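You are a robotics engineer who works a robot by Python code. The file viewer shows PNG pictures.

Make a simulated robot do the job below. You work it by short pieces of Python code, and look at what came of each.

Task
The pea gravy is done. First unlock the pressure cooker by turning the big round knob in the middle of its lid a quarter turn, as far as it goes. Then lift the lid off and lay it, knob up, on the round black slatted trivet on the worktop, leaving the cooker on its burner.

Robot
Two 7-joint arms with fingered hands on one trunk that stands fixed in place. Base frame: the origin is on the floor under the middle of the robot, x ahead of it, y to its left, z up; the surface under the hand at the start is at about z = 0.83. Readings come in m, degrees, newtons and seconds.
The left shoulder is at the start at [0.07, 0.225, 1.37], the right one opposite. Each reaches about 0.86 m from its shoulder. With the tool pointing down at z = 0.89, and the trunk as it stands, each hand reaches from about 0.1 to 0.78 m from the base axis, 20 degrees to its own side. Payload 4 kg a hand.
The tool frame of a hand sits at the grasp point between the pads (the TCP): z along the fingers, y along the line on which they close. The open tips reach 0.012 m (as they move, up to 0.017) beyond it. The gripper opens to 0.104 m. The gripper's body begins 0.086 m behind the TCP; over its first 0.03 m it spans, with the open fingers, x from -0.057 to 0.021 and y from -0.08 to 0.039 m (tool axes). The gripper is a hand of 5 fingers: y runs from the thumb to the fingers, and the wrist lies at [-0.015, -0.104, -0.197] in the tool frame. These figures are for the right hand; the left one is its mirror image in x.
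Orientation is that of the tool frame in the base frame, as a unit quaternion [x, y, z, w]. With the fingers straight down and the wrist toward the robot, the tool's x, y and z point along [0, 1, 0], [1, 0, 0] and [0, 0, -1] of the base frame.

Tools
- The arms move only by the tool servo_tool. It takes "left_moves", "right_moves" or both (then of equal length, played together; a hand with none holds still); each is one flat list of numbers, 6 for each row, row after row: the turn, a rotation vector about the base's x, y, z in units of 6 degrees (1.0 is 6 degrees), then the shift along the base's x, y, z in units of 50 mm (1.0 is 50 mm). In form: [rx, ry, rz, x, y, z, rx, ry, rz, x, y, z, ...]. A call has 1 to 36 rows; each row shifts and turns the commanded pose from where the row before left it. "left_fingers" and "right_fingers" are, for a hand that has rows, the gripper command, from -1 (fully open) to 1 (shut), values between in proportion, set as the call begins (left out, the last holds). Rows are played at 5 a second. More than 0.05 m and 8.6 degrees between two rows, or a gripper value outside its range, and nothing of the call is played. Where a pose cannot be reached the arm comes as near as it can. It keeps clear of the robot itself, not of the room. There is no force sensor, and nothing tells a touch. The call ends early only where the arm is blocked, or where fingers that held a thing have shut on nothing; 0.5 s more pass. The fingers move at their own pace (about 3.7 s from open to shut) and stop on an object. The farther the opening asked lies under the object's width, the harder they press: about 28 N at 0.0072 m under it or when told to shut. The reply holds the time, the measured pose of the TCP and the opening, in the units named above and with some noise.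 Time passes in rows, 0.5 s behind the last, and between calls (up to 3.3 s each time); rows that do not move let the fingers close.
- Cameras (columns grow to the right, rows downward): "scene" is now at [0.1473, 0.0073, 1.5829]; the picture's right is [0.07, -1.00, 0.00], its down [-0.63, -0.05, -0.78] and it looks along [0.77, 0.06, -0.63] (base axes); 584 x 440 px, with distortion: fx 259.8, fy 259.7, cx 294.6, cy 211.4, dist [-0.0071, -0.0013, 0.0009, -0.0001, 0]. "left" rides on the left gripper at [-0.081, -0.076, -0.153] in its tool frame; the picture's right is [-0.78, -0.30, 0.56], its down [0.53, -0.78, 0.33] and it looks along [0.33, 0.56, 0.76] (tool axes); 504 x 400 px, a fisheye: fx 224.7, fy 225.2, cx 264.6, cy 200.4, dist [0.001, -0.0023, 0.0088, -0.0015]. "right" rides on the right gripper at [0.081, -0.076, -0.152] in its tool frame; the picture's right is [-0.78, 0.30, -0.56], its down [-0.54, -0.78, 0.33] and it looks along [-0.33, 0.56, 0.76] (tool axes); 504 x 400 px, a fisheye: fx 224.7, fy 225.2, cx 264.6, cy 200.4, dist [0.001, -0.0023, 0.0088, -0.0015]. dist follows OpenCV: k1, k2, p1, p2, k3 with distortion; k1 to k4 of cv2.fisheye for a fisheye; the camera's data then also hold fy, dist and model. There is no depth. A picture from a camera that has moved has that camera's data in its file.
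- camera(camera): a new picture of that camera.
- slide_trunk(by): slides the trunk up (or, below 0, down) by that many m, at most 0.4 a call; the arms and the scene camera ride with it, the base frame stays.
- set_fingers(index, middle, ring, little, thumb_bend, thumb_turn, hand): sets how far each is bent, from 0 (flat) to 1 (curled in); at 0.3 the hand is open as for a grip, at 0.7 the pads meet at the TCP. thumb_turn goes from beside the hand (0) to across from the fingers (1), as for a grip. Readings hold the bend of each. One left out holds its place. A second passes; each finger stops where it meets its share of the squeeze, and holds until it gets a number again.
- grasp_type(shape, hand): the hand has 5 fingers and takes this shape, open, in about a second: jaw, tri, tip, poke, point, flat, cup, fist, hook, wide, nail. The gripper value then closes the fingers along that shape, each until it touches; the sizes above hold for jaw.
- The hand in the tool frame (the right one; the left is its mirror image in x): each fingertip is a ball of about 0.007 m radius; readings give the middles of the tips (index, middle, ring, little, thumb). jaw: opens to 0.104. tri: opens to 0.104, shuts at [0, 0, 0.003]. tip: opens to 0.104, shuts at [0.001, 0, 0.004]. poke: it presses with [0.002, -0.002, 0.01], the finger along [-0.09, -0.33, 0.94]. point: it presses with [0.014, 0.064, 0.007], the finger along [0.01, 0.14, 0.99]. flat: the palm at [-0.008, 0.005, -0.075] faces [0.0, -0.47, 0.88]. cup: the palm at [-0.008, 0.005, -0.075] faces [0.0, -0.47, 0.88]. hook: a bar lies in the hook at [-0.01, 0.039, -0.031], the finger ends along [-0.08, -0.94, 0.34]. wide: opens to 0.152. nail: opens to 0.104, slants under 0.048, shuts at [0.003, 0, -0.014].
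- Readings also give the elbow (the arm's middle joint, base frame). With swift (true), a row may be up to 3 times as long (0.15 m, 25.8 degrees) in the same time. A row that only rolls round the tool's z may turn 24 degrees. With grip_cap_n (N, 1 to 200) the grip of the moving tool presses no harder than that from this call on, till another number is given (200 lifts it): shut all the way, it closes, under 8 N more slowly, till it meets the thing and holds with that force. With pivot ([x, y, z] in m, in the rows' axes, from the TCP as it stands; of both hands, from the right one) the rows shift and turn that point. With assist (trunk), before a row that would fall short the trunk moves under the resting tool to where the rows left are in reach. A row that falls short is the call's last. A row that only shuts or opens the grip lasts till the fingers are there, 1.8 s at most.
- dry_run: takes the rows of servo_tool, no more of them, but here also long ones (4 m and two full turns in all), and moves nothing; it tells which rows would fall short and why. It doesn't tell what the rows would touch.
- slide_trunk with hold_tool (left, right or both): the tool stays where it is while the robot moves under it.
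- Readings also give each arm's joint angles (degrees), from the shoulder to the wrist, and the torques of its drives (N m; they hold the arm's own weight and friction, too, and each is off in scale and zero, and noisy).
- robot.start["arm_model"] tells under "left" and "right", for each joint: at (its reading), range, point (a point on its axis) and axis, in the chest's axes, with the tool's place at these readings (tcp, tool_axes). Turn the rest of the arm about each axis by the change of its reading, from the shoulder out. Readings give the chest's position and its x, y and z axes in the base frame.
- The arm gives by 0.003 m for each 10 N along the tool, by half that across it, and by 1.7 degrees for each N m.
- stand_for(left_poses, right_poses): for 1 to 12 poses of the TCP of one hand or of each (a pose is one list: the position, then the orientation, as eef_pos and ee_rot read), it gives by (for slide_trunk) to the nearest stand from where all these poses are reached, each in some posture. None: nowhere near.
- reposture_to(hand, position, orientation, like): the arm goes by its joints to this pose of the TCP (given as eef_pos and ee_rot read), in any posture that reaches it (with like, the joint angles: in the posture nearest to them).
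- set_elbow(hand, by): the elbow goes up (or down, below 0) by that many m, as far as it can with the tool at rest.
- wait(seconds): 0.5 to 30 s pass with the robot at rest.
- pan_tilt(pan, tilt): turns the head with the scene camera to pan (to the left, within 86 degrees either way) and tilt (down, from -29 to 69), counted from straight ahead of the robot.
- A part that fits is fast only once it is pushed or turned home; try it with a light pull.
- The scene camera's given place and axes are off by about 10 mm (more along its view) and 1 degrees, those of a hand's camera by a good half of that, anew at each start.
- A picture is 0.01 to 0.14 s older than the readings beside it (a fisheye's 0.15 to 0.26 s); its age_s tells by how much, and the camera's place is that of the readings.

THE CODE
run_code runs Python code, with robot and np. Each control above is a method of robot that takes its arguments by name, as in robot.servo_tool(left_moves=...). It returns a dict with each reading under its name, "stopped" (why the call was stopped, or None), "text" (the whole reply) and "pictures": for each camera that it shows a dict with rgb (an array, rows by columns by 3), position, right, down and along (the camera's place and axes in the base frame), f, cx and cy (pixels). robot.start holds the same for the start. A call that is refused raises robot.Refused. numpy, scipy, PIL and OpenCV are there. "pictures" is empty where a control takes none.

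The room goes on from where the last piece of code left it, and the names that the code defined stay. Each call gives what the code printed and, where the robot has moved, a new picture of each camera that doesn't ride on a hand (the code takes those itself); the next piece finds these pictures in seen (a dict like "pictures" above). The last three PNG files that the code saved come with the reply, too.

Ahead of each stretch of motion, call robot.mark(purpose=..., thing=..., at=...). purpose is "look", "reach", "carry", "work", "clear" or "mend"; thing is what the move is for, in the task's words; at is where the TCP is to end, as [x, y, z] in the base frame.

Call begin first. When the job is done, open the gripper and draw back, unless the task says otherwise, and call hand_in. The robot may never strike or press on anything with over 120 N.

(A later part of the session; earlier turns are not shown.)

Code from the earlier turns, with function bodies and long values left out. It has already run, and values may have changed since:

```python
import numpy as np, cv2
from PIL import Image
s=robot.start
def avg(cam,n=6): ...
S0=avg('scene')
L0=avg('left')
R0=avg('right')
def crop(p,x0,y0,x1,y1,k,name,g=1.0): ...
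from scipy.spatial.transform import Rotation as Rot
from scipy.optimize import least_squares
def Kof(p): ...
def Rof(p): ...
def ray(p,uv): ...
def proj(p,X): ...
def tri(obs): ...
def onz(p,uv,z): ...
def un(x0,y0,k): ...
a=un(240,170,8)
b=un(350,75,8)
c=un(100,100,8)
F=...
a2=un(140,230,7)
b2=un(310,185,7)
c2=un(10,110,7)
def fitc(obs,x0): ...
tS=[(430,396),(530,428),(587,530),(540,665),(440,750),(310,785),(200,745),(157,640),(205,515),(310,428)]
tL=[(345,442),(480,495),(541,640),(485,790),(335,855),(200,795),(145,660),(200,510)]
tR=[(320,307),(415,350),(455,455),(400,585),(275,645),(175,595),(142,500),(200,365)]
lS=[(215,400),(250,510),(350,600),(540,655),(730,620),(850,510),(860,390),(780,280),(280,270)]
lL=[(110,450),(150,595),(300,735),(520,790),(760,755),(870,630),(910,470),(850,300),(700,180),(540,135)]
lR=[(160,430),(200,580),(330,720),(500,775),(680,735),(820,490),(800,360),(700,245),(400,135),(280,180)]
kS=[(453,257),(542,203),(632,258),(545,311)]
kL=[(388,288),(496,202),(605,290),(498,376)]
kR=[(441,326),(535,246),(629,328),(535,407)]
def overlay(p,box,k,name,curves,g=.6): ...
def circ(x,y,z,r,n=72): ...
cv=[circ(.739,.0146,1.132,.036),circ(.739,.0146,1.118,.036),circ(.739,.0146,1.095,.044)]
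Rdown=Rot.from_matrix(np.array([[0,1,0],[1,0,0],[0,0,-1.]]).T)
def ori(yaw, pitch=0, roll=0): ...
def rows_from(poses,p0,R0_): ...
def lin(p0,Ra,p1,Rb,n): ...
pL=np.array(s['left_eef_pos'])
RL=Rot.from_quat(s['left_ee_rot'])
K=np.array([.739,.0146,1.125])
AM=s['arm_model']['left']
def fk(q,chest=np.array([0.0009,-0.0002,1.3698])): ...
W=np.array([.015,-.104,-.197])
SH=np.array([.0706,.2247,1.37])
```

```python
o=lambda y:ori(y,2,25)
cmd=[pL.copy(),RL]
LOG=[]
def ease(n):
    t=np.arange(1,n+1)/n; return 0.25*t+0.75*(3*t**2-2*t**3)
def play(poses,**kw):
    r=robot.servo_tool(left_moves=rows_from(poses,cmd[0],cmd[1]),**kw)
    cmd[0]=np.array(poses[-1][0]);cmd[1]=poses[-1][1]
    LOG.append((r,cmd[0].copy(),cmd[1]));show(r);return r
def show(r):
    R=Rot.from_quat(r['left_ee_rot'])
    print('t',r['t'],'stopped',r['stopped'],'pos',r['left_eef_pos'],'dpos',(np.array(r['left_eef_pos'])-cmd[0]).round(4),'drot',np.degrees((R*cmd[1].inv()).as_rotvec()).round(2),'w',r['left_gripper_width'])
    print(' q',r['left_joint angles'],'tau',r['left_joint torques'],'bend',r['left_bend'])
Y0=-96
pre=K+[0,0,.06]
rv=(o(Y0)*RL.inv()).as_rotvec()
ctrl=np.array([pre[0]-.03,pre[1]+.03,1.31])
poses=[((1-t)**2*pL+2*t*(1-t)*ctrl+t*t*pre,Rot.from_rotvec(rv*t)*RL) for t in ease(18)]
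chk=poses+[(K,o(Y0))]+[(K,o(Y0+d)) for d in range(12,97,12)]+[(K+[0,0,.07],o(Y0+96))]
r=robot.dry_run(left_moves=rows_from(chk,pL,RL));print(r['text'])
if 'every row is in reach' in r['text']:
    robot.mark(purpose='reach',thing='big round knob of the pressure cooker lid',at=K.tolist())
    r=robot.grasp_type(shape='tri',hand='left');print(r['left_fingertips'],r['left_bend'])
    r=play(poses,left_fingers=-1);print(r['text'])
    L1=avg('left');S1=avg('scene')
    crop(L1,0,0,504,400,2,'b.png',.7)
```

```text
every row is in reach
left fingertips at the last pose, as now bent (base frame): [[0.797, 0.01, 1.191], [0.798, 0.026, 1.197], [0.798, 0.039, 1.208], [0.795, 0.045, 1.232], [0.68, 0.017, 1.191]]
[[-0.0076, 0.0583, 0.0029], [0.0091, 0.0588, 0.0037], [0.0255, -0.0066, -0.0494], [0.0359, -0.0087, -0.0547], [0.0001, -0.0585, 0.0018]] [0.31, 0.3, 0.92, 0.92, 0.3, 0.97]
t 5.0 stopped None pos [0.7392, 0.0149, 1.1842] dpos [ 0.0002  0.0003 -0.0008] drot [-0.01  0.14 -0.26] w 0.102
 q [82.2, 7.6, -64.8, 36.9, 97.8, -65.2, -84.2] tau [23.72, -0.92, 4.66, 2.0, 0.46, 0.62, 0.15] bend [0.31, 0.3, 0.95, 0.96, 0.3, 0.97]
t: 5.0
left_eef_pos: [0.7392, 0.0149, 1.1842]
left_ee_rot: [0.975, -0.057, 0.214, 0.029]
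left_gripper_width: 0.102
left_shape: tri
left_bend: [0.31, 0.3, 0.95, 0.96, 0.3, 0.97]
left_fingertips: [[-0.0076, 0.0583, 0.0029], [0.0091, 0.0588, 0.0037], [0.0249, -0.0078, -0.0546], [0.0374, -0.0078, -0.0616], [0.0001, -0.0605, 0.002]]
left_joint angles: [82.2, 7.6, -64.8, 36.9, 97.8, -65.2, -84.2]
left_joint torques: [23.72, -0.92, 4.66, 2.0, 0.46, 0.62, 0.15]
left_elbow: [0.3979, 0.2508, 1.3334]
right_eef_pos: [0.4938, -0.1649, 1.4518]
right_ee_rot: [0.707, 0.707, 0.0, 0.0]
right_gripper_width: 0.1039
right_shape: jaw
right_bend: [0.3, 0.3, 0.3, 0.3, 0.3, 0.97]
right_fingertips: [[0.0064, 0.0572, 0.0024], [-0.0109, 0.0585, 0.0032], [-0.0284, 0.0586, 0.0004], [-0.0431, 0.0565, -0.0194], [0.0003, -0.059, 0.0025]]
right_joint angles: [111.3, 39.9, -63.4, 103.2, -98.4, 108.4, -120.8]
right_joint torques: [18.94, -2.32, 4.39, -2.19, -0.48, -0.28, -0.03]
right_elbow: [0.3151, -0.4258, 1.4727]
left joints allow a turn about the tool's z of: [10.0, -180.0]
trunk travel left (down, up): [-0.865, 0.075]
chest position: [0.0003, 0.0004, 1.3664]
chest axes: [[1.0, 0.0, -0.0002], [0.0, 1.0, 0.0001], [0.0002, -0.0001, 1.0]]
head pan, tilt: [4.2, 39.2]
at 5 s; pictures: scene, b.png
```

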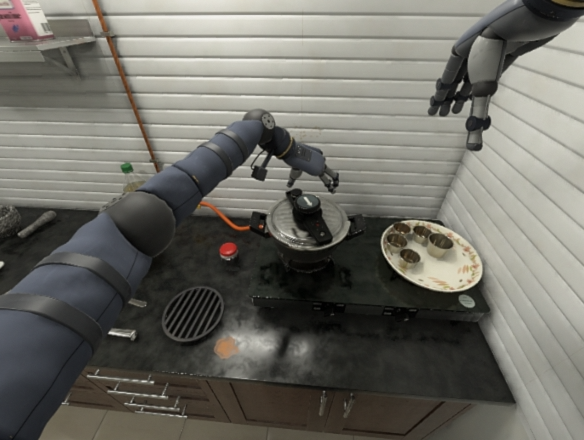

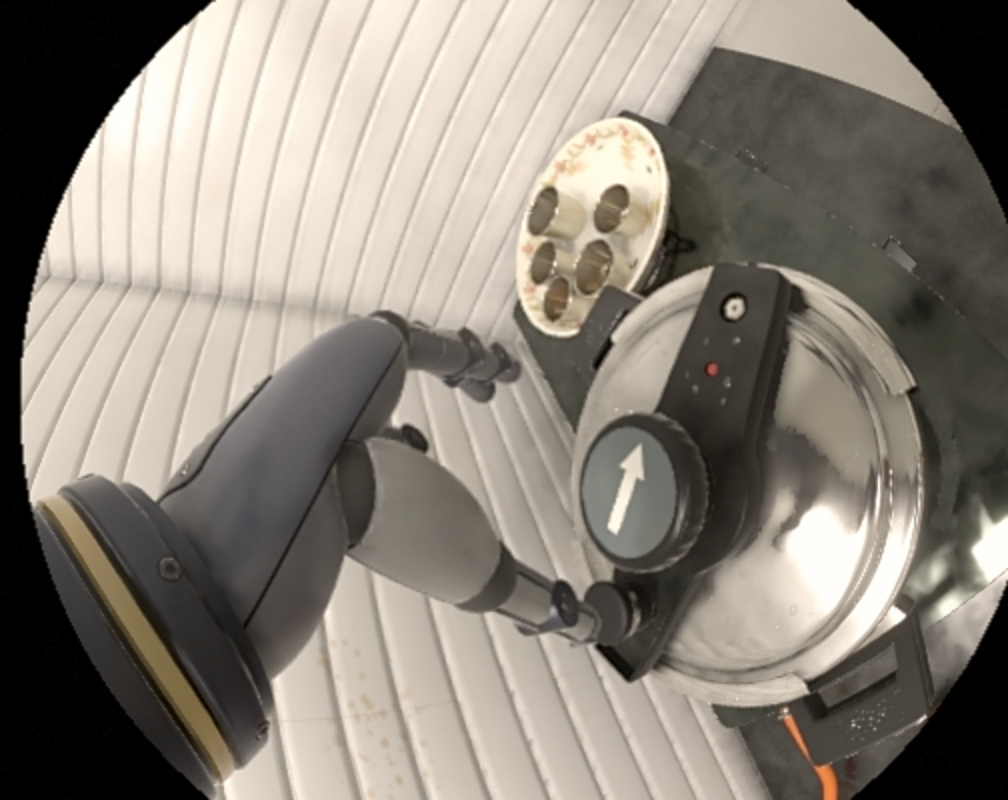

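```python
crop(L1,270,120,490,370,4,'a.png',.6)
overlay(L1,(280,170,400,330),7,'b.png',cv+[circ(.739,.0146,1.137,.0313)],.55)
r=LOG[-1][0]
def tips(r): return Rot.from_quat(r['left_ee_rot']).apply(r['left_fingertips'])+r['left_eef_pos']
overlay(L1,(200,140,340,340),5,'c.png',[tips(r)],.7)
print(L1['position'])
```

```text
[0.6107 0.1109 1.2849]
at 5 s; pictures: a.png, b.png, c.png
```

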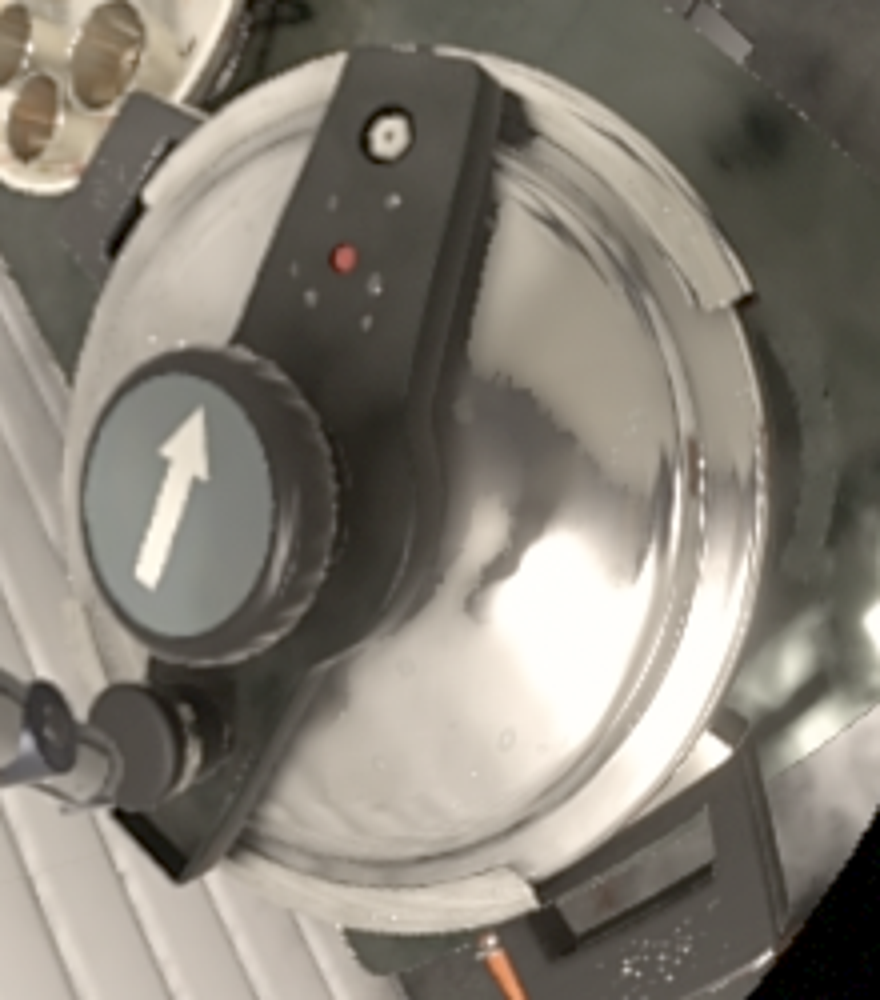

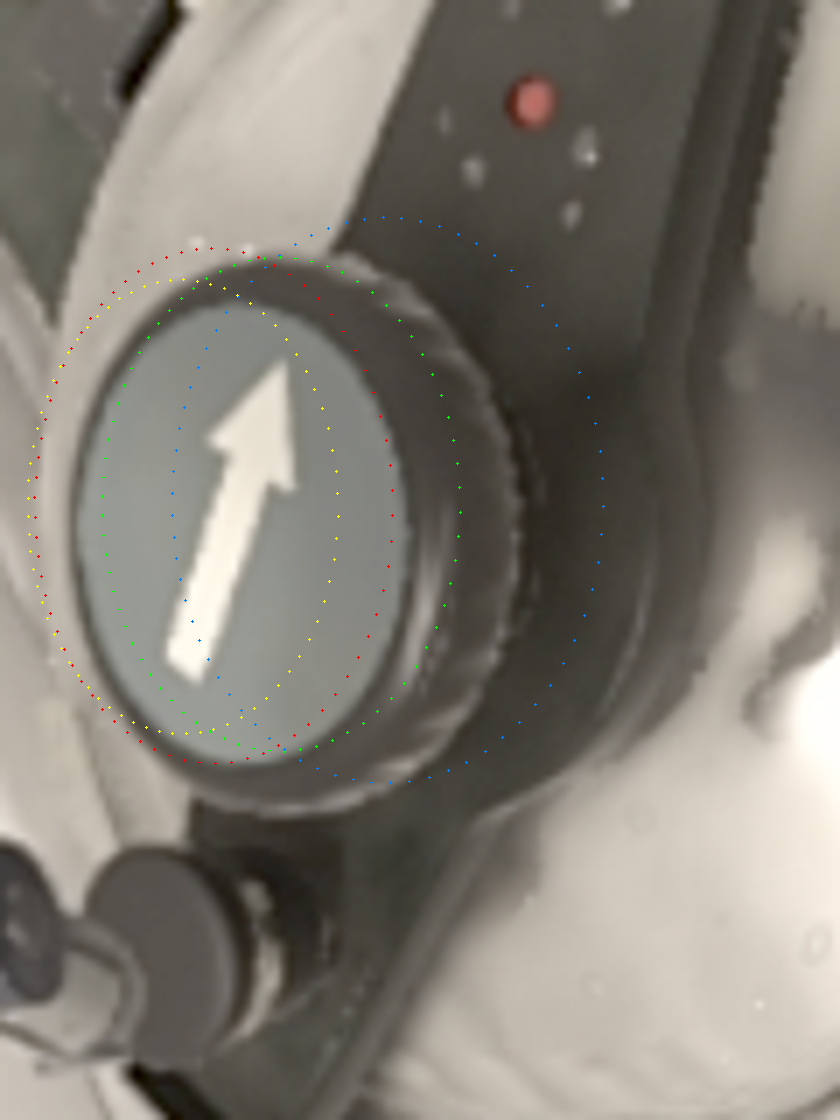

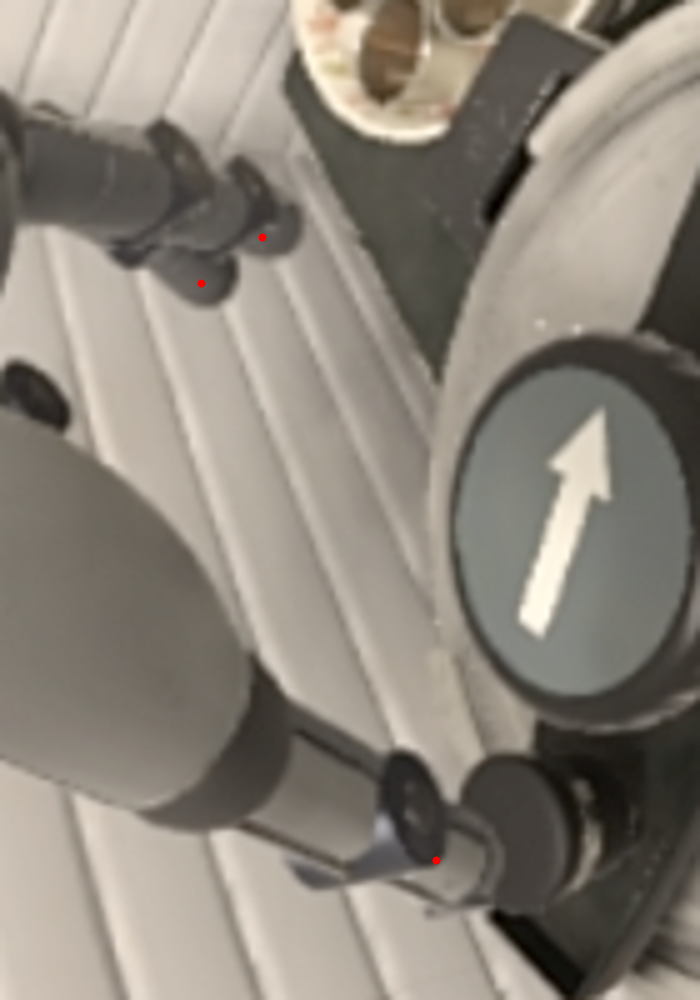

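```python
d=un(280,170,7);d4=un(270,120,4);d5=un(200,140,5);h2=un(0,0,2)
VIEWS={'S0':(S0,'s'),'L0':(L0,'l'),'R0':(R0,'r'),'L1':(L1,'l')}
OBS={}
for n,(u,v,w) in F.items(): OBS[n]={'S0':a(*u),'L0':b(*v),'R0':c(*w)}
del OBS['knob']
OBS['tip']['L1']=d(287,358);OBS['tail']['L1']=d(182,672);OBS['red']['L1']=d(531,101);OBS['rivet']['L1']=d4(388,136);OBS['valve']['L1']=d(160,955)
OBS['stain']={'S0':a2(598,830),'L0':b2(675,692),'R0':c2(362,760)}
OBS['staintip']={'S0':a2(692,850),'L0':b2(772,658),'R0':c2(416,830)}
OBS['jar']={'S0':a2(619,130),'L0':b2(193,143),'R0':c2(628,160)}
OBS['stove']={'S0':a2(765,465),'L0':b2(675,370),'R0':c2(537,575)}
OBS['topcorner']={'S0':np.array([514,402.]),'R0':h2(468,673),'L1':h2(714,47)}
OBS['cup1']={'R0':h2(460,467),'L0':h2(991,211),'L1':h2(611,209),'S0':np.array([409.5,256.5])}
OBS['cup2']={'R0':h2(463,427),'L0':h2(953,191),'L1':h2(594,266),'S0':np.array([397,241.])}
OBS['cup3']={'R0':h2(491,408),'L0':h2(935,162),'L1':h2(556,298),'S0':np.array([402,228.])}
kL1=[(228,304),(320,338),(380,420),(402,540),(380,660),(320,733),(235,762),(150,722),(98,640),(80,520),(104,405),(160,330)]
lL1=[(765,470),(745,620),(700,720),(600,835),(65,470),(90,320),(745,345)]
CIR={'gray':([('S0',a(*u)) for u in kS]+[('L0',b(*u)) for u in kL]+[('R0',c(*u)) for u in kR]+[('L1',d(*u)) for u in kL1],[.739,.015,1.137,.031]),
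 'trivet':([('S0',a2(*u)) for u in tS]+[('L0',b2(*u)) for u in tL]+[('R0',c2(*u)) for u in tR],[.549,.347,.84,.09])}
T1=tips(LOG[0][0])
KNOWN=[('L1',T1[0],d5(270,226)),('L1',T1[1],d5(207,277)),('L1',T1[4],d5(452,850))]
def corr(p,e):
    q=dict(p);R=Rof(p);q['position']=p['position']+R@e[:3];R2=R@Rot.from_rotvec(e[3:]).as_matrix()
    q['right'],q['down'],q['along']=R2.T;return q
def BA():
    names=list(OBS);cn=list(CIR)
    x0=np.r_[np.zeros(18),np.concatenate([tri([(VIEWS[v][0],uv) for v,uv in OBS[n].items()])[0] for n in names]),np.concatenate([CIR[n][1] for n in cn])]
    def unpack(x):
        E={'s':x[:6],'l':x[6:12],'r':x[12:18]};m=18+3*len(names)
        return E,dict(zip(names,x[18:m].reshape(-1,3))),dict(zip(cn,x[m:].reshape(-1,4)))
    def f(x):
        E,P,C=unpack(x);V={k:corr(p,E[cc]) for k,(p,cc) in VIEWS.items()};res=[]
        for n in names:
            for v,uv in OBS[n].items(): res+=list((proj(V[v],P[n])[0]-uv)/.5)
        for n in cn:
            cc=C[n]
            for v,uv in CIR[n][0]:
                X=onz(V[v],uv,cc[2]);dd=X[:2]-cc[:2];ang=np.arctan2(dd[1],dd[0])
                pp=proj(V[v],[[cc[0]+cc[3]*np.cos(t),cc[1]+cc[3]*np.sin(t),cc[2]] for t in (ang,ang+.01)]);tt=pp[1]-pp[0];tt/=np.linalg.norm(tt)
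                e=pp[0]-uv;res.append((e[0]*tt[1]-e[1]*tt[0])/.5)
        for v,X,uv in KNOWN: res+=list((proj(V[v],X)[0]-uv)/1.5)
        for k,sc in [('s',1),('l',.6),('r',.6)]: res+=list(E[k][:3]/(.007*sc))+list(E[k][3:]/np.radians(.7*sc))
        res.append((P['stain'][2]-.83)/.005);res.append((P['topcorner'][2]-P['stain'][2])/.002)
        return np.array(res)
    r=least_squares(f,x0,loss='soft_l1',x_scale=.01)
    sd=np.sqrt(np.diag(np.linalg.inv(r.jac.T@r.jac)))
    E,P,C=unpack(r.x);_,Ps,Cs=unpack(sd)
    print('rms',np.std(r.fun))
    for k in E: print(k,E[k][:3].round(4),np.degrees(E[k][3:]).round(2))
    for k in P: print(k,P[k].round(4),Ps[k].round(4))
    for k in C: print(k,C[k].round(4),Cs[k].round(4))
    return E,P,C
E,P,C=BA()
g=C['gray']
cv=[circ(g[0],g[1],g[2],g[3]),circ(g[0],g[1],g[2]-.006,.036),circ(g[0],g[1],g[2]-.018,.037),circ(g[0],g[1],g[2]-.04,.042)]
overlay(corr(L1,E['l']),(280,170,400,330),7,'b.png',cv,.55)
overlay(corr(S0,E['s']),(280,180,340,240),16,'a.png',cv,.45)
```

```text
rms 0.5808183589148879
s [ 0.0009 -0.0014  0.0066] [-0.25 -0.73 -0.16]
l [-0.0011  0.0004  0.0033] [-0.35 -0.24  0.19]
r [ 0.0019  0.0018 -0.0157] [-0.18 -0.47 -0.1 ]
tip [0.7141 0.0113 1.1355] [0.0018 0.0016 0.0024]
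tail [0.7547 0.0328 1.1364] [0.0023 0.0016 0.0026]
red [ 0.679  -0.0066  1.1005] [0.0013 0.0016 0.0025]
rivet [ 0.6501 -0.0211  1.0952] [0.0011 0.0016 0.0023]
valve [0.7975 0.0593 1.1237] [0.0031 0.0015 0.0031]
stain [0.4511 0.2316 0.8299] [0.002  0.0017 0.0034]
staintip [0.4423 0.1886 0.8381] [0.002  0.0017 0.0054]
jar [0.7648 0.3023 0.8892] [0.0039 0.0021 0.006 ]
stove [0.5582 0.1761 0.9252] [0.002  0.0014 0.0043]
topcorner [ 0.3836 -0.4988  0.83  ] [0.0026 0.0048 0.0035]
cup1 [ 0.6746 -0.2767  1.0033] [0.0017 0.0034 0.003 ]
cup2 [ 0.7343 -0.2538  1.0036] [0.0022 0.0035 0.0033]
cup3 [ 0.794  -0.2829  1.004 ] [0.0026 0.0038 0.0034]
gray [0.7363 0.0227 1.1367 0.0305] [0.0018 0.0015 0.0022 0.0004]
trivet [0.5403 0.3524 0.8467 0.0896] [0.0024 0.0017 0.0044 0.0006]
at 5 s; pictures: b.png, a.png
```

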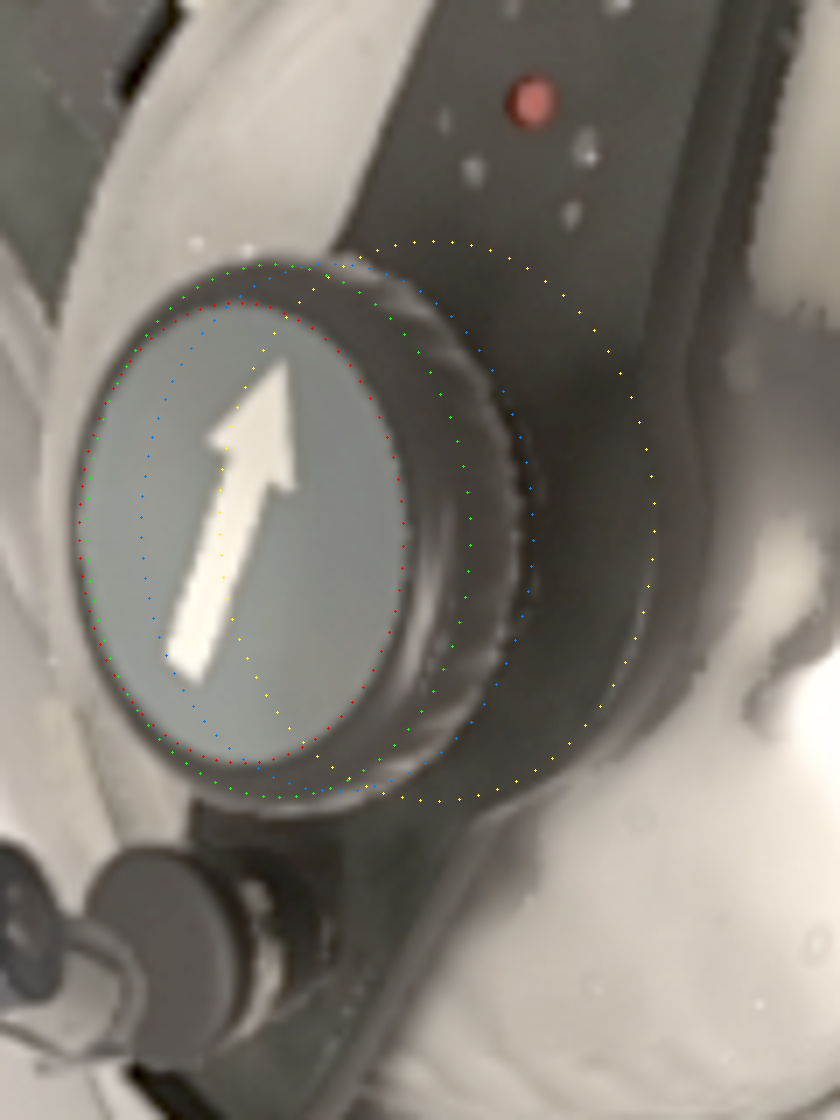

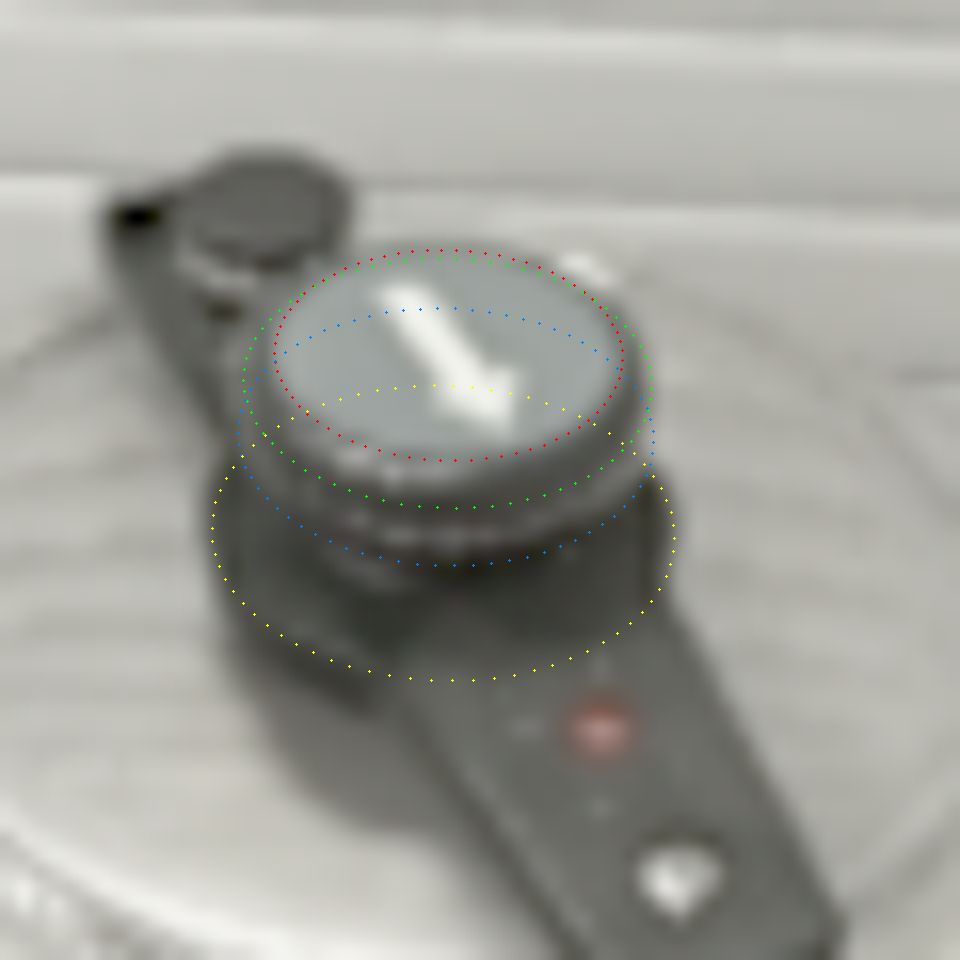

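```python
G=np.array([g[0],g[1],1.1195]);OFF=np.array([.0005,0,.005])
def gp(G,y): return (np.array(G)-o(y).apply(OFF),o(y))
p1=gp(G,Y0)[0];p0=cmd[0].copy()
poses=[]
for t in ease(7):
    p=p0+(p1-p0)*np.array([min(1,t*1.8),min(1,t*1.8),t]);poses.append((p,o(Y0)))
chk=poses+[gp(G,Y0+k) for k in range(12,97,12)]+[gp(G+[0,0,.07],Y0+96)]
r=robot.dry_run(left_moves=rows_from(chk,*cmd));print(r['text'])
if 'every row is in reach' in r['text']:
    robot.mark(purpose='reach',thing='big round knob of the pressure cooker lid',at=p1.tolist())
    r=play(poses)
    L2=avg('left');S2=avg('scene');R2=avg('right')
    cv2=cv[:3]+[tips(r)]
    overlay(corr(L2,E['l']),(200,120,400,340),5,'b.png',cv2,.6)
    overlay(corr(S2,E['s']),(260,150,360,250),9,'a.png',cv2,.6)
    overlay(corr(R2,E['r']),(115,95,215,195),9,'c.png',cv2,.6)
```

```text
every row is in reach
left fingertips at the last pose, as now bent (base frame): [[0.794, 0.014, 1.189], [0.795, 0.03, 1.196], [0.727, 0.02, 1.254], [0.726, 0.028, 1.264], [0.676, 0.022, 1.19]]
t 6.8 stopped None pos [0.7348, 0.0218, 1.1227] dpos [ 0.001  -0.0013 -0.0011] drot [-0.04  0.15 -0.15] w 0.102
 q [76.4, 9.2, -66.0, 38.5, 98.1, -60.6, -87.4] tau [23.43, -0.94, 4.91, 2.29, 0.53, 0.46, 0.13] bend [0.31, 0.3, 0.95, 0.96, 0.3, 0.97]
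Traceback (most recent call last):
  File "code10", line 15, in <module>
    overlay(corr(L2,E['l']),(200,120,400,340),5,'b.png',cv2,.6)
    ~~~~~~~^^^^^^^^^^^^^^^^^^^^^^^^^^^^^^^^^^^^^^^^^^^^^^^^^^^^
  File "code4", line 30, in overlay
    for u in uv: cv2.circle(im,(int(round(u[0])),int(round(u[1]))),1 if len(C)>10 else 4,cols[i%6],-1)
                 ^^^^^^^^^^
AttributeError: 'list' object has no attribute 'circle'
at 7 s; pictures: scene
```

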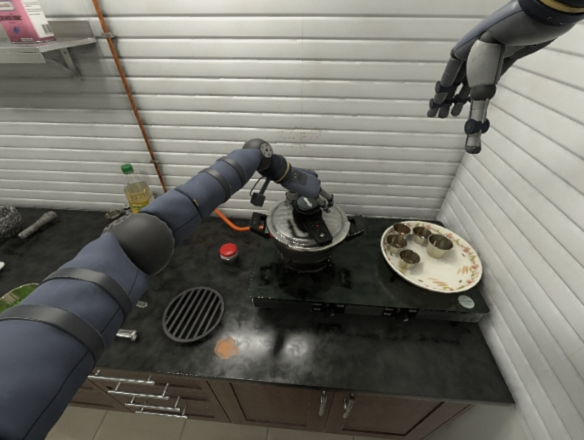

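```python
import cv2
cur=cv[:3]+[tips(r)]
overlay(corr(L2,E['l']),(200,120,400,340),5,'b.png',cur,.6)
overlay(corr(S2,E['s']),(260,150,360,250),9,'a.png',cur,.6)
overlay(corr(R2,E['r']),(115,95,215,195),9,'c.png',cur,.6)
```

```text
at 7 s; pictures: b.png, a.png, c.png
```

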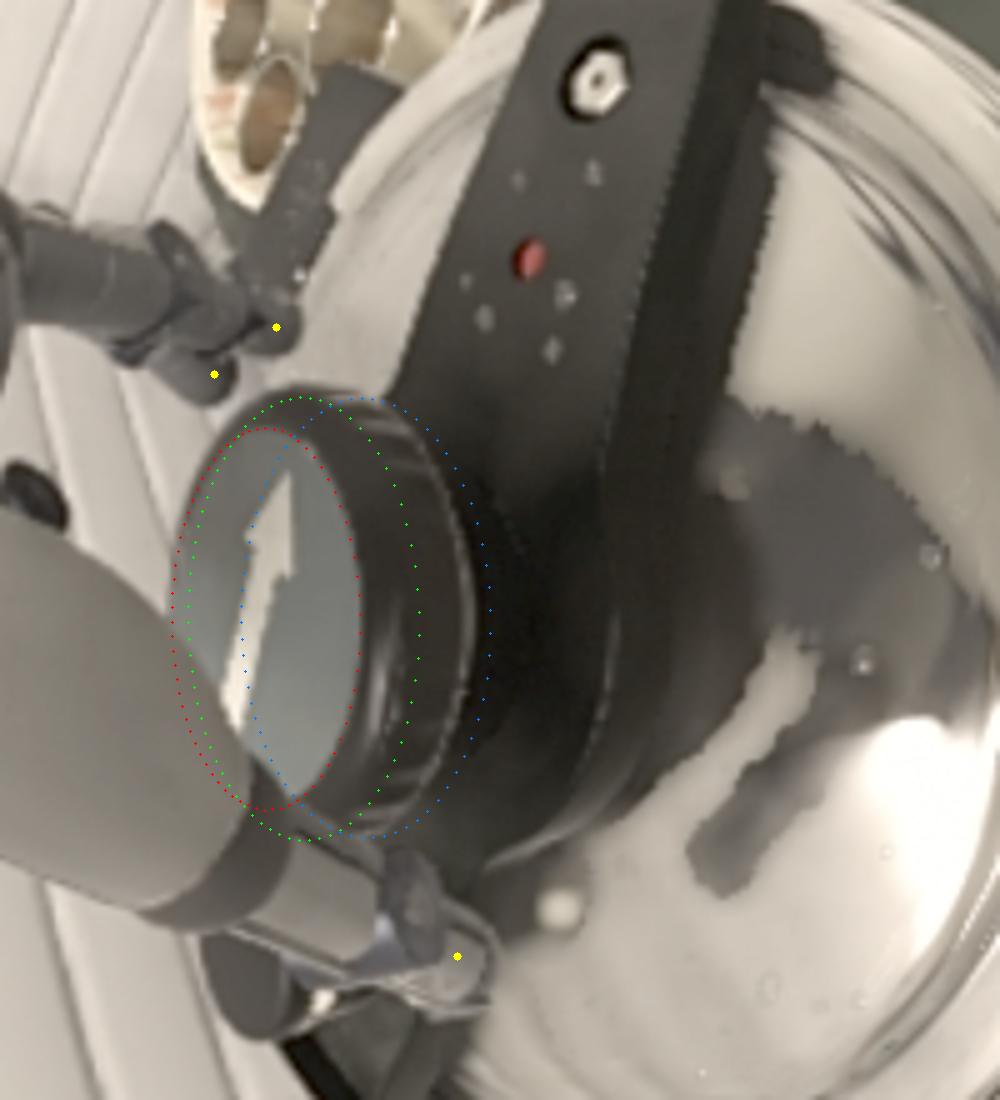

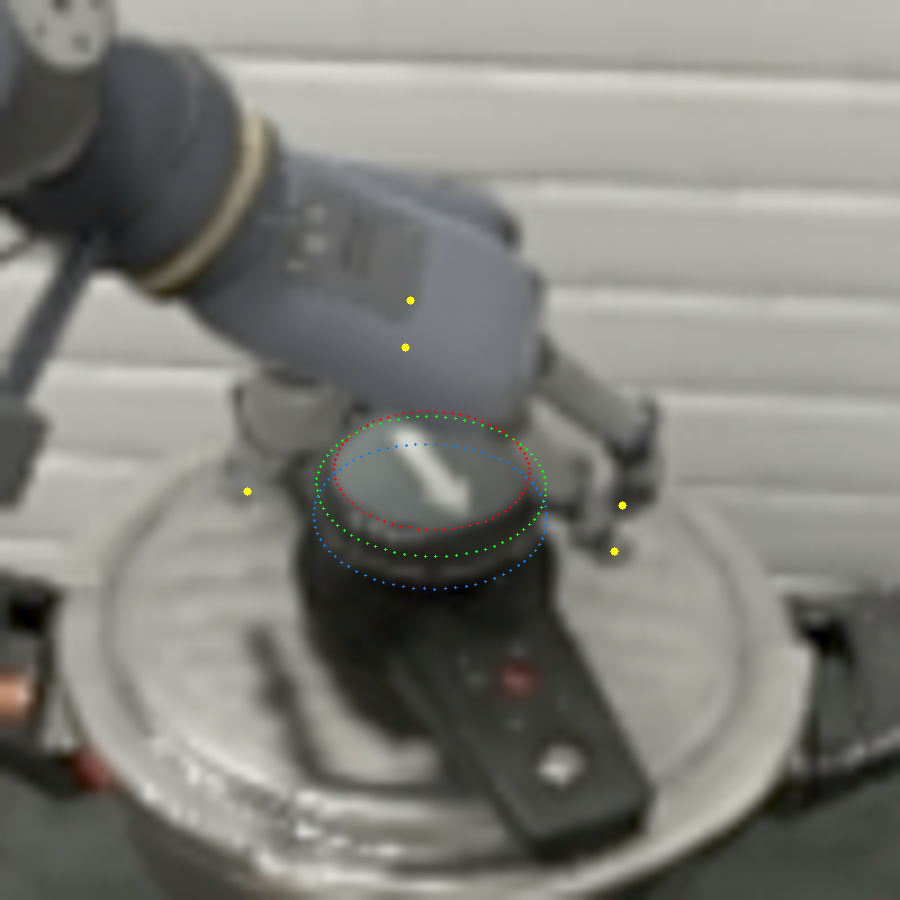

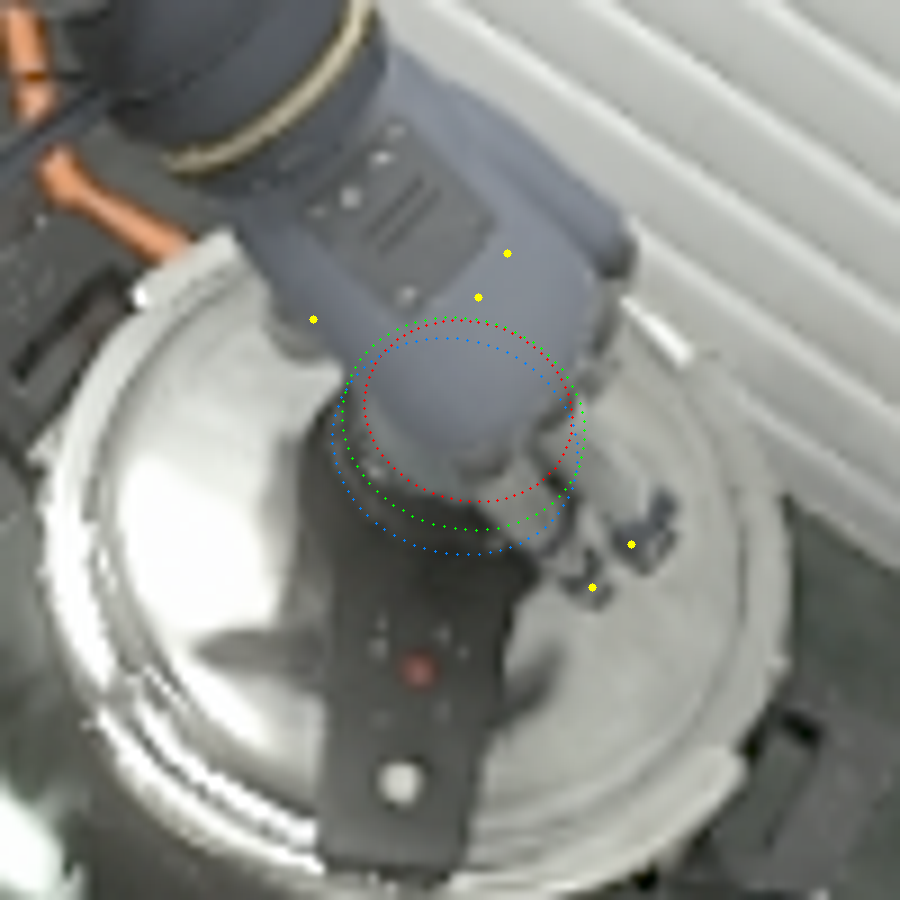

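```python
r=play([(cmd[0],cmd[1])],left_fingers=1)
print(r['left_fingertips']);T=tips(r);print(T.round(4),np.linalg.norm(T[:,:2]-G[:2],axis=1))
L3=avg('left');S3=avg('scene');R3=avg('right')
cur=cv[:3]+[tips(r)]
overlay(corr(L3,E['l']),(200,120,400,340),5,'b.png',cur,.6)
overlay(corr(S3,E['s']),(260,150,360,250),9,'a.png',cur,.6)
```

```text
t 9.6 stopped None pos [0.7351, 0.0245, 1.1226] dpos [ 0.0013  0.0014 -0.0012] drot [ 0.04  0.03 -0.01] w 0.0607
 q [76.3, 9.3, -66.0, 38.6, 98.0, -60.6, -87.5] tau [25.01, -1.53, 5.6, 3.74, 1.06, 0.64, 0.24] bend [0.46, 0.44, 1.0, 1.0, 0.49, 0.99]
[[-0.0102, 0.0378, 0.0038], [0.0084, 0.0425, 0.0037], [0.0249, -0.0058, -0.0636], [0.0379, -0.0057, -0.0697], [-0.0013, -0.04, 0.0029]]
[[ 0.723  -0.0123  1.116 ]
 [ 0.7391 -0.0188  1.1241]
 [ 0.7318  0.0329  1.1906]
 [ 0.741   0.032   1.2016]
 [ 0.7399  0.0641  1.1182]] [0.0374893  0.04156643 0.01111257 0.01040025 0.04154507]
at 10 s; pictures: scene, b.png, a.png
```

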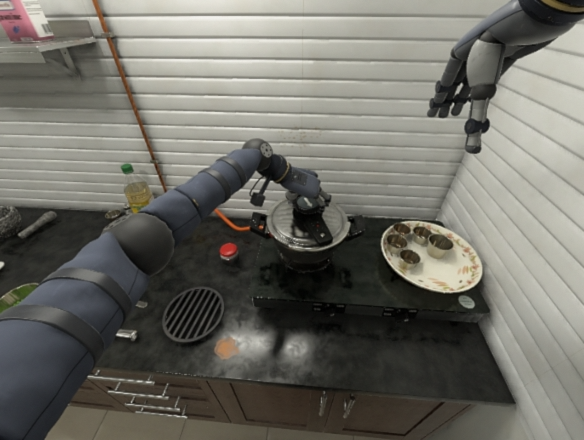

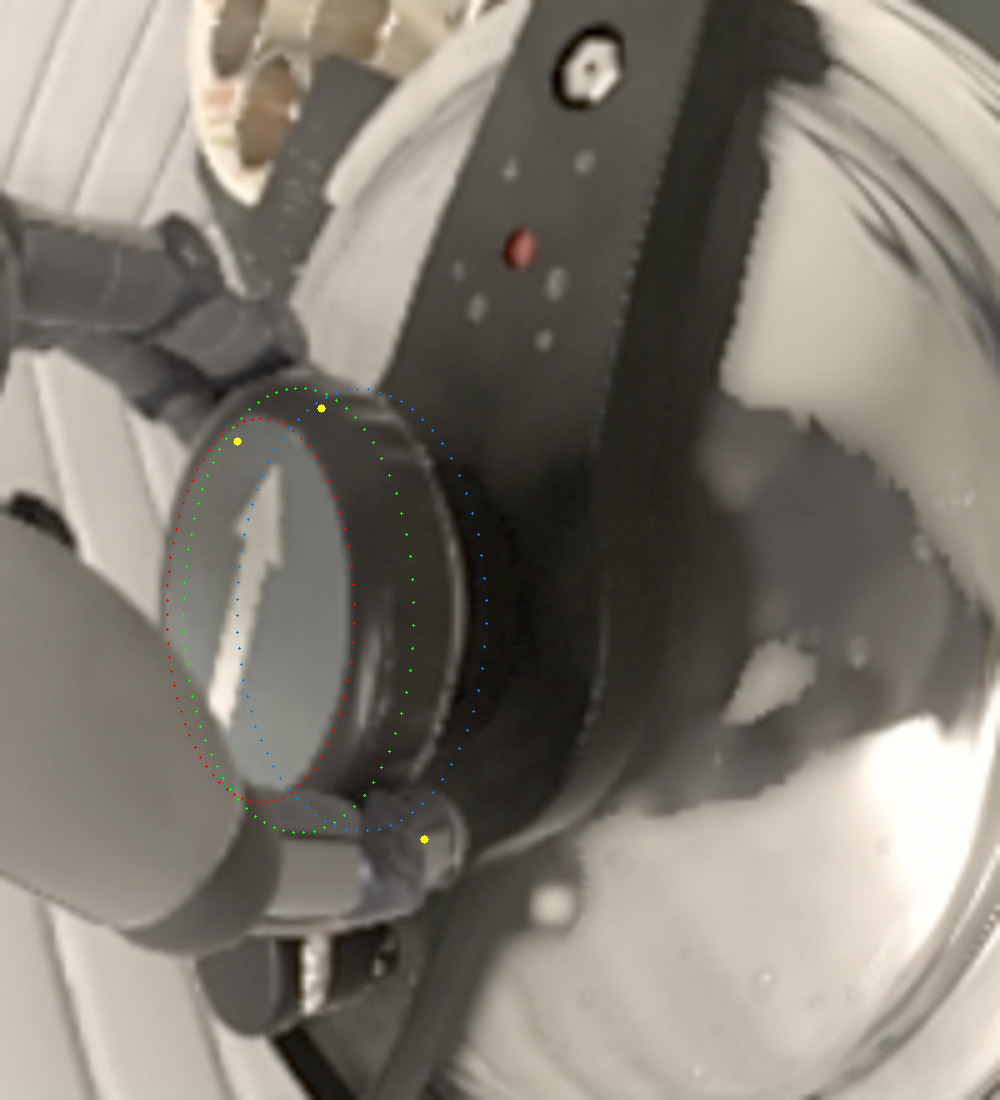

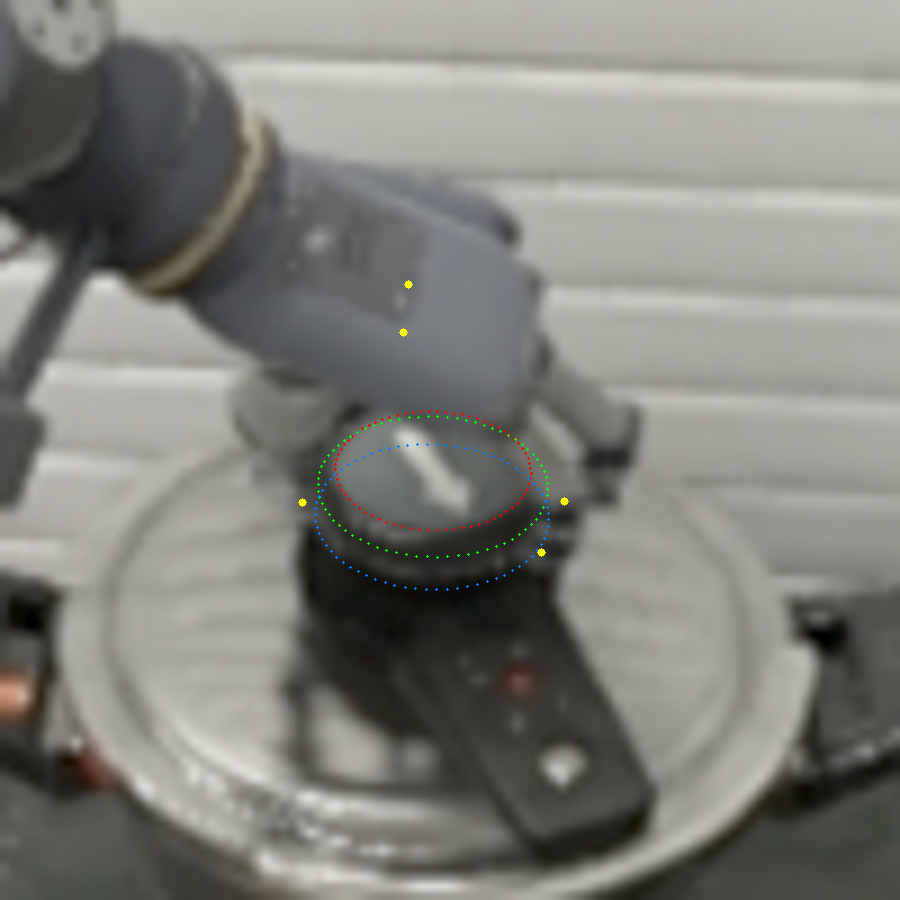

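```python
robot.mark(purpose='work',thing='big round knob of the pressure cooker lid',at=gp(G,Y0+92)[0].tolist())
r=play([gp(G,Y0+k) for k in (2,6,11,15)])
def look(tag=None,box=(200,100,460,360)):
    L=avg('left',3);S=avg('scene',3);R=avg('right',3)
    r=LOG[-1][0]
    cur=[cv[0],np.array([P['red'],P['rivet'],P['valve']]),tips(r)[[0,1,4]]]
    overlay(corr(L,E['l']),box,4,'b.png',cur,.6)
    overlay(corr(S,E['s']),(240,150,380,280),7,'a.png',cur,.6)
    overlay(corr(R,E['r']),(100,95,220,215),8,'c.png',cur,.6)
    print(r['left_fingertips'])
    return L,S,R
L4,S4,R4=look()
```

```text
t 10.8 stopped None pos [0.7338, 0.0226, 1.1226] dpos [ 0.0001  0.0001 -0.0012] drot [-0.31 -0.03 -0.16] w 0.06
 q [75.4, 14.4, -71.3, 52.9, 86.4, -50.2, -60.2] tau [23.07, -1.18, 6.41, 3.01, 0.62, 0.87, 0.21] bend [0.46, 0.44, 1.0, 1.0, 0.49, 1.0]
[[-0.0102, 0.0378, 0.0038], [0.0084, 0.0425, 0.0037], [0.0244, -0.0044, -0.065], [0.0373, -0.0046, -0.0712], [0.0012, -0.0401, 0.0022]]
at 11 s; pictures: scene, b.png, a.png, c.png
```

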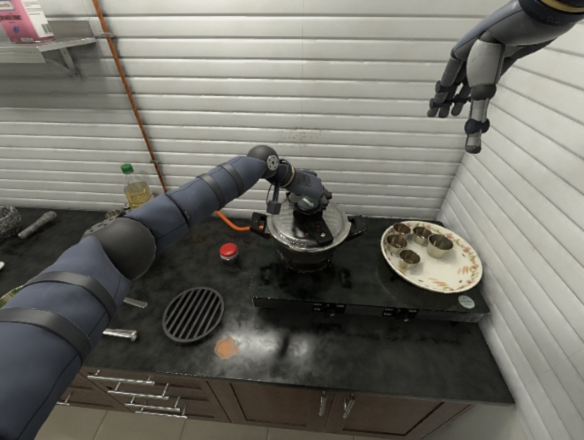

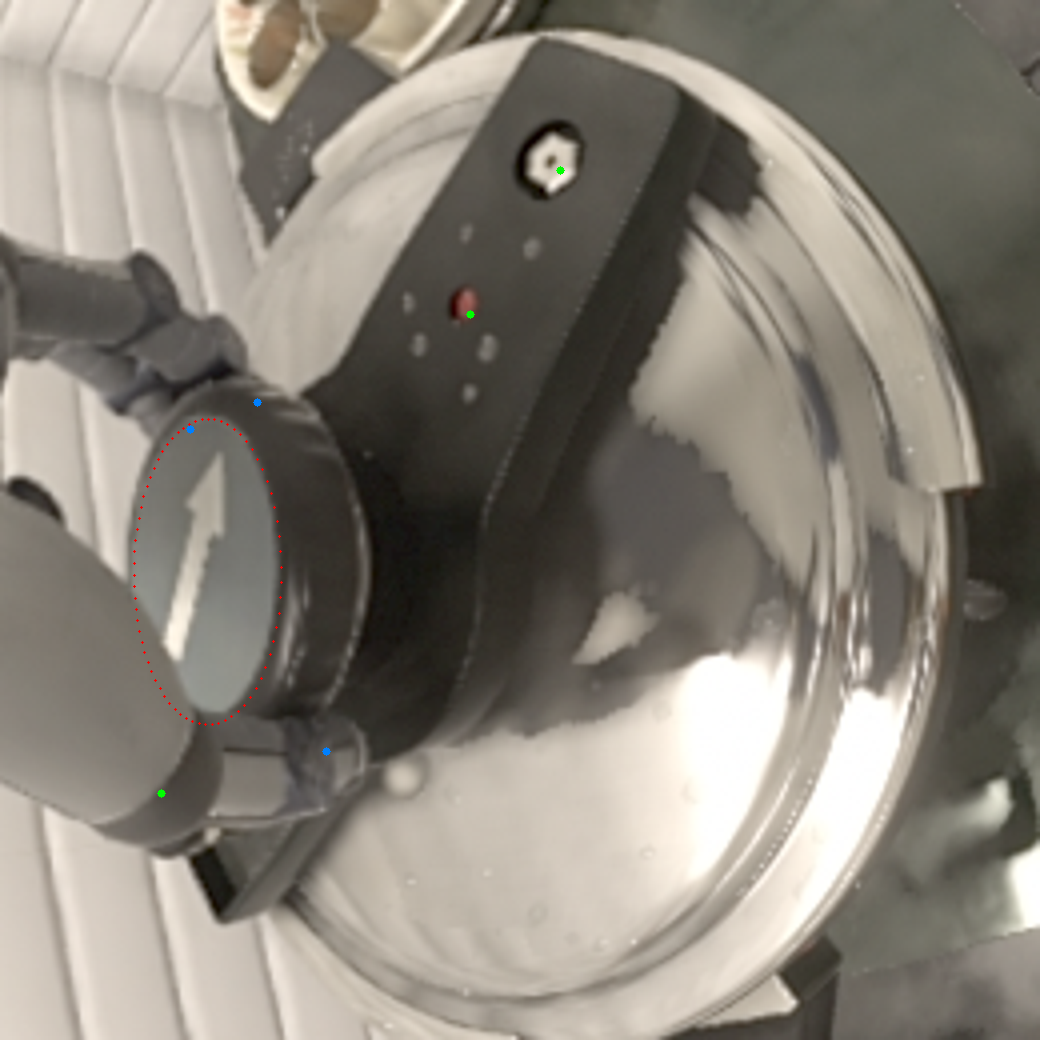

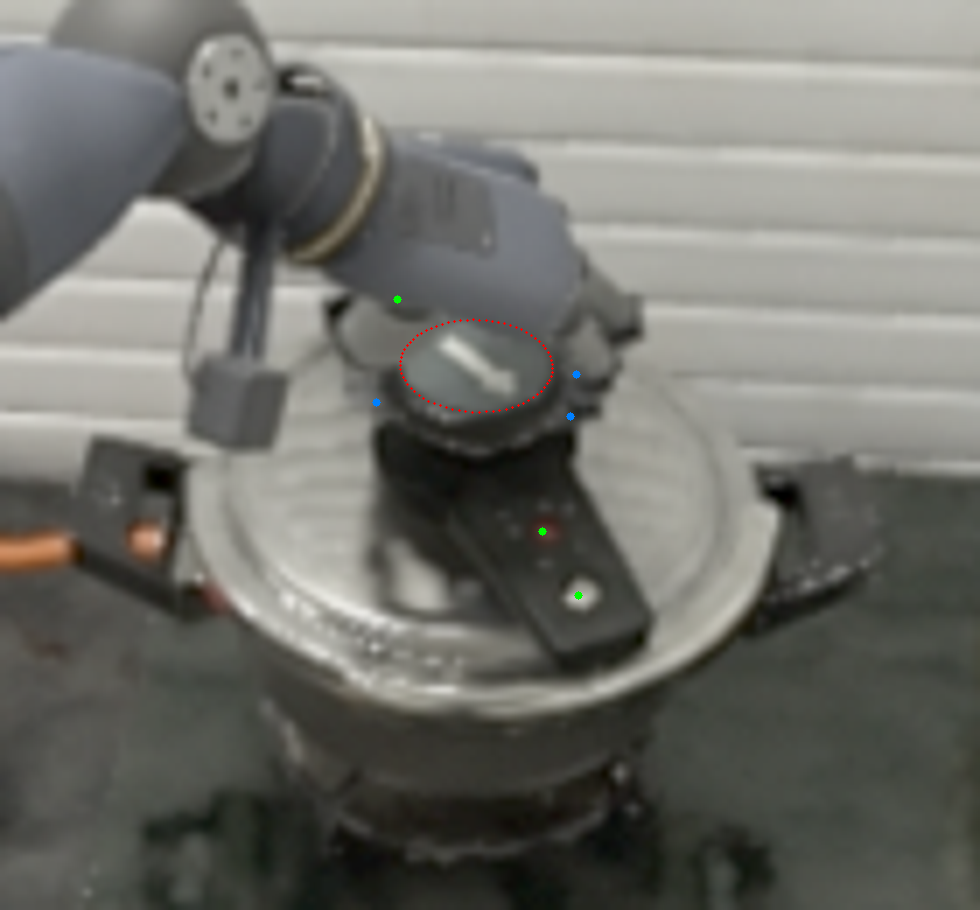

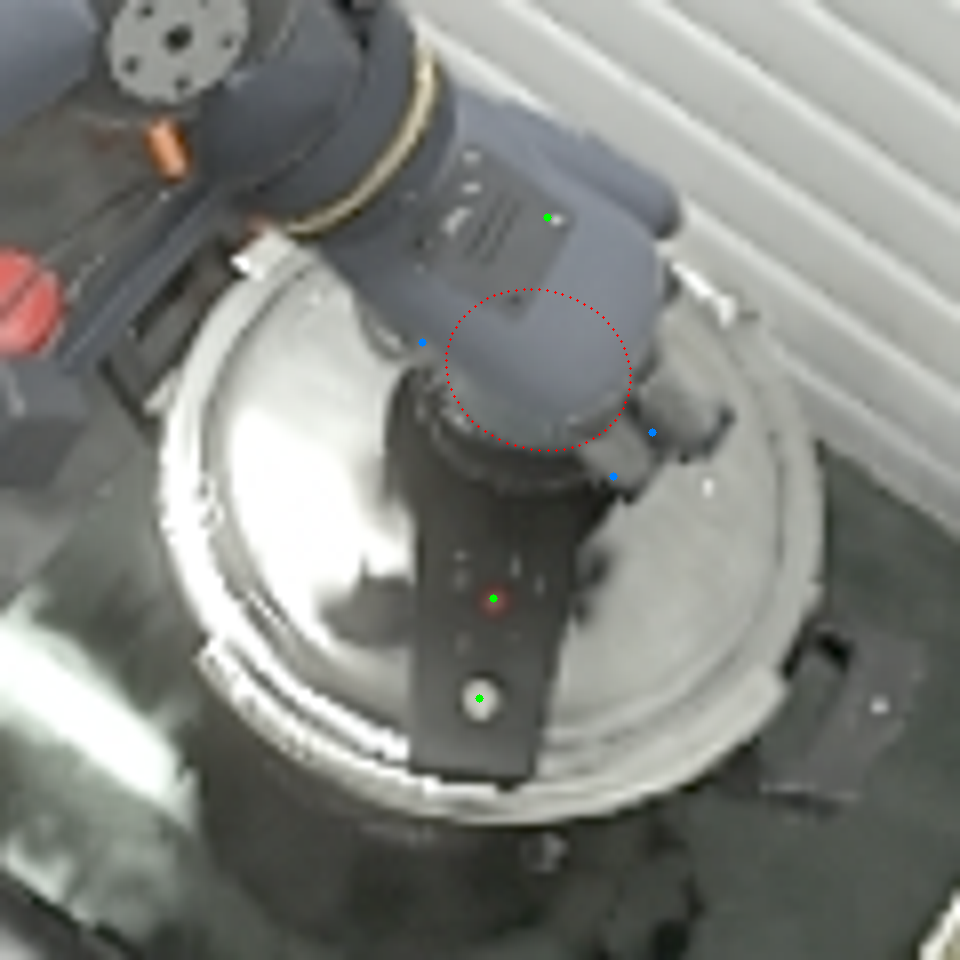

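```python
r=play([gp(G,Y0+15+77*t) for t in ease(14)])
L5,S5,R5=look(box=(200,130,500,400))
```

```text
t 14.0 stopped None pos [0.7352, 0.0209, 1.1222] dpos [-0.0007  0.0007 -0.0016] drot [ 0.01 -0.12 -0.32] w 0.0605
 q [80.9, -5.7, -84.0, 41.4, 34.8, -74.5, 40.8] tau [25.61, -2.11, 5.18, 1.42, -1.38, 0.96, 0.43] bend [0.47, 0.44, 1.0, 1.0, 0.49, 1.0]
[[-0.0092, 0.038, 0.0046], [0.0088, 0.0404, 0.0043], [0.0253, -0.0043, -0.065], [0.0373, -0.0046, -0.0712], [0.0008, -0.0411, 0.0025]]
at 14 s; pictures: scene, b.png, a.png, c.png
```

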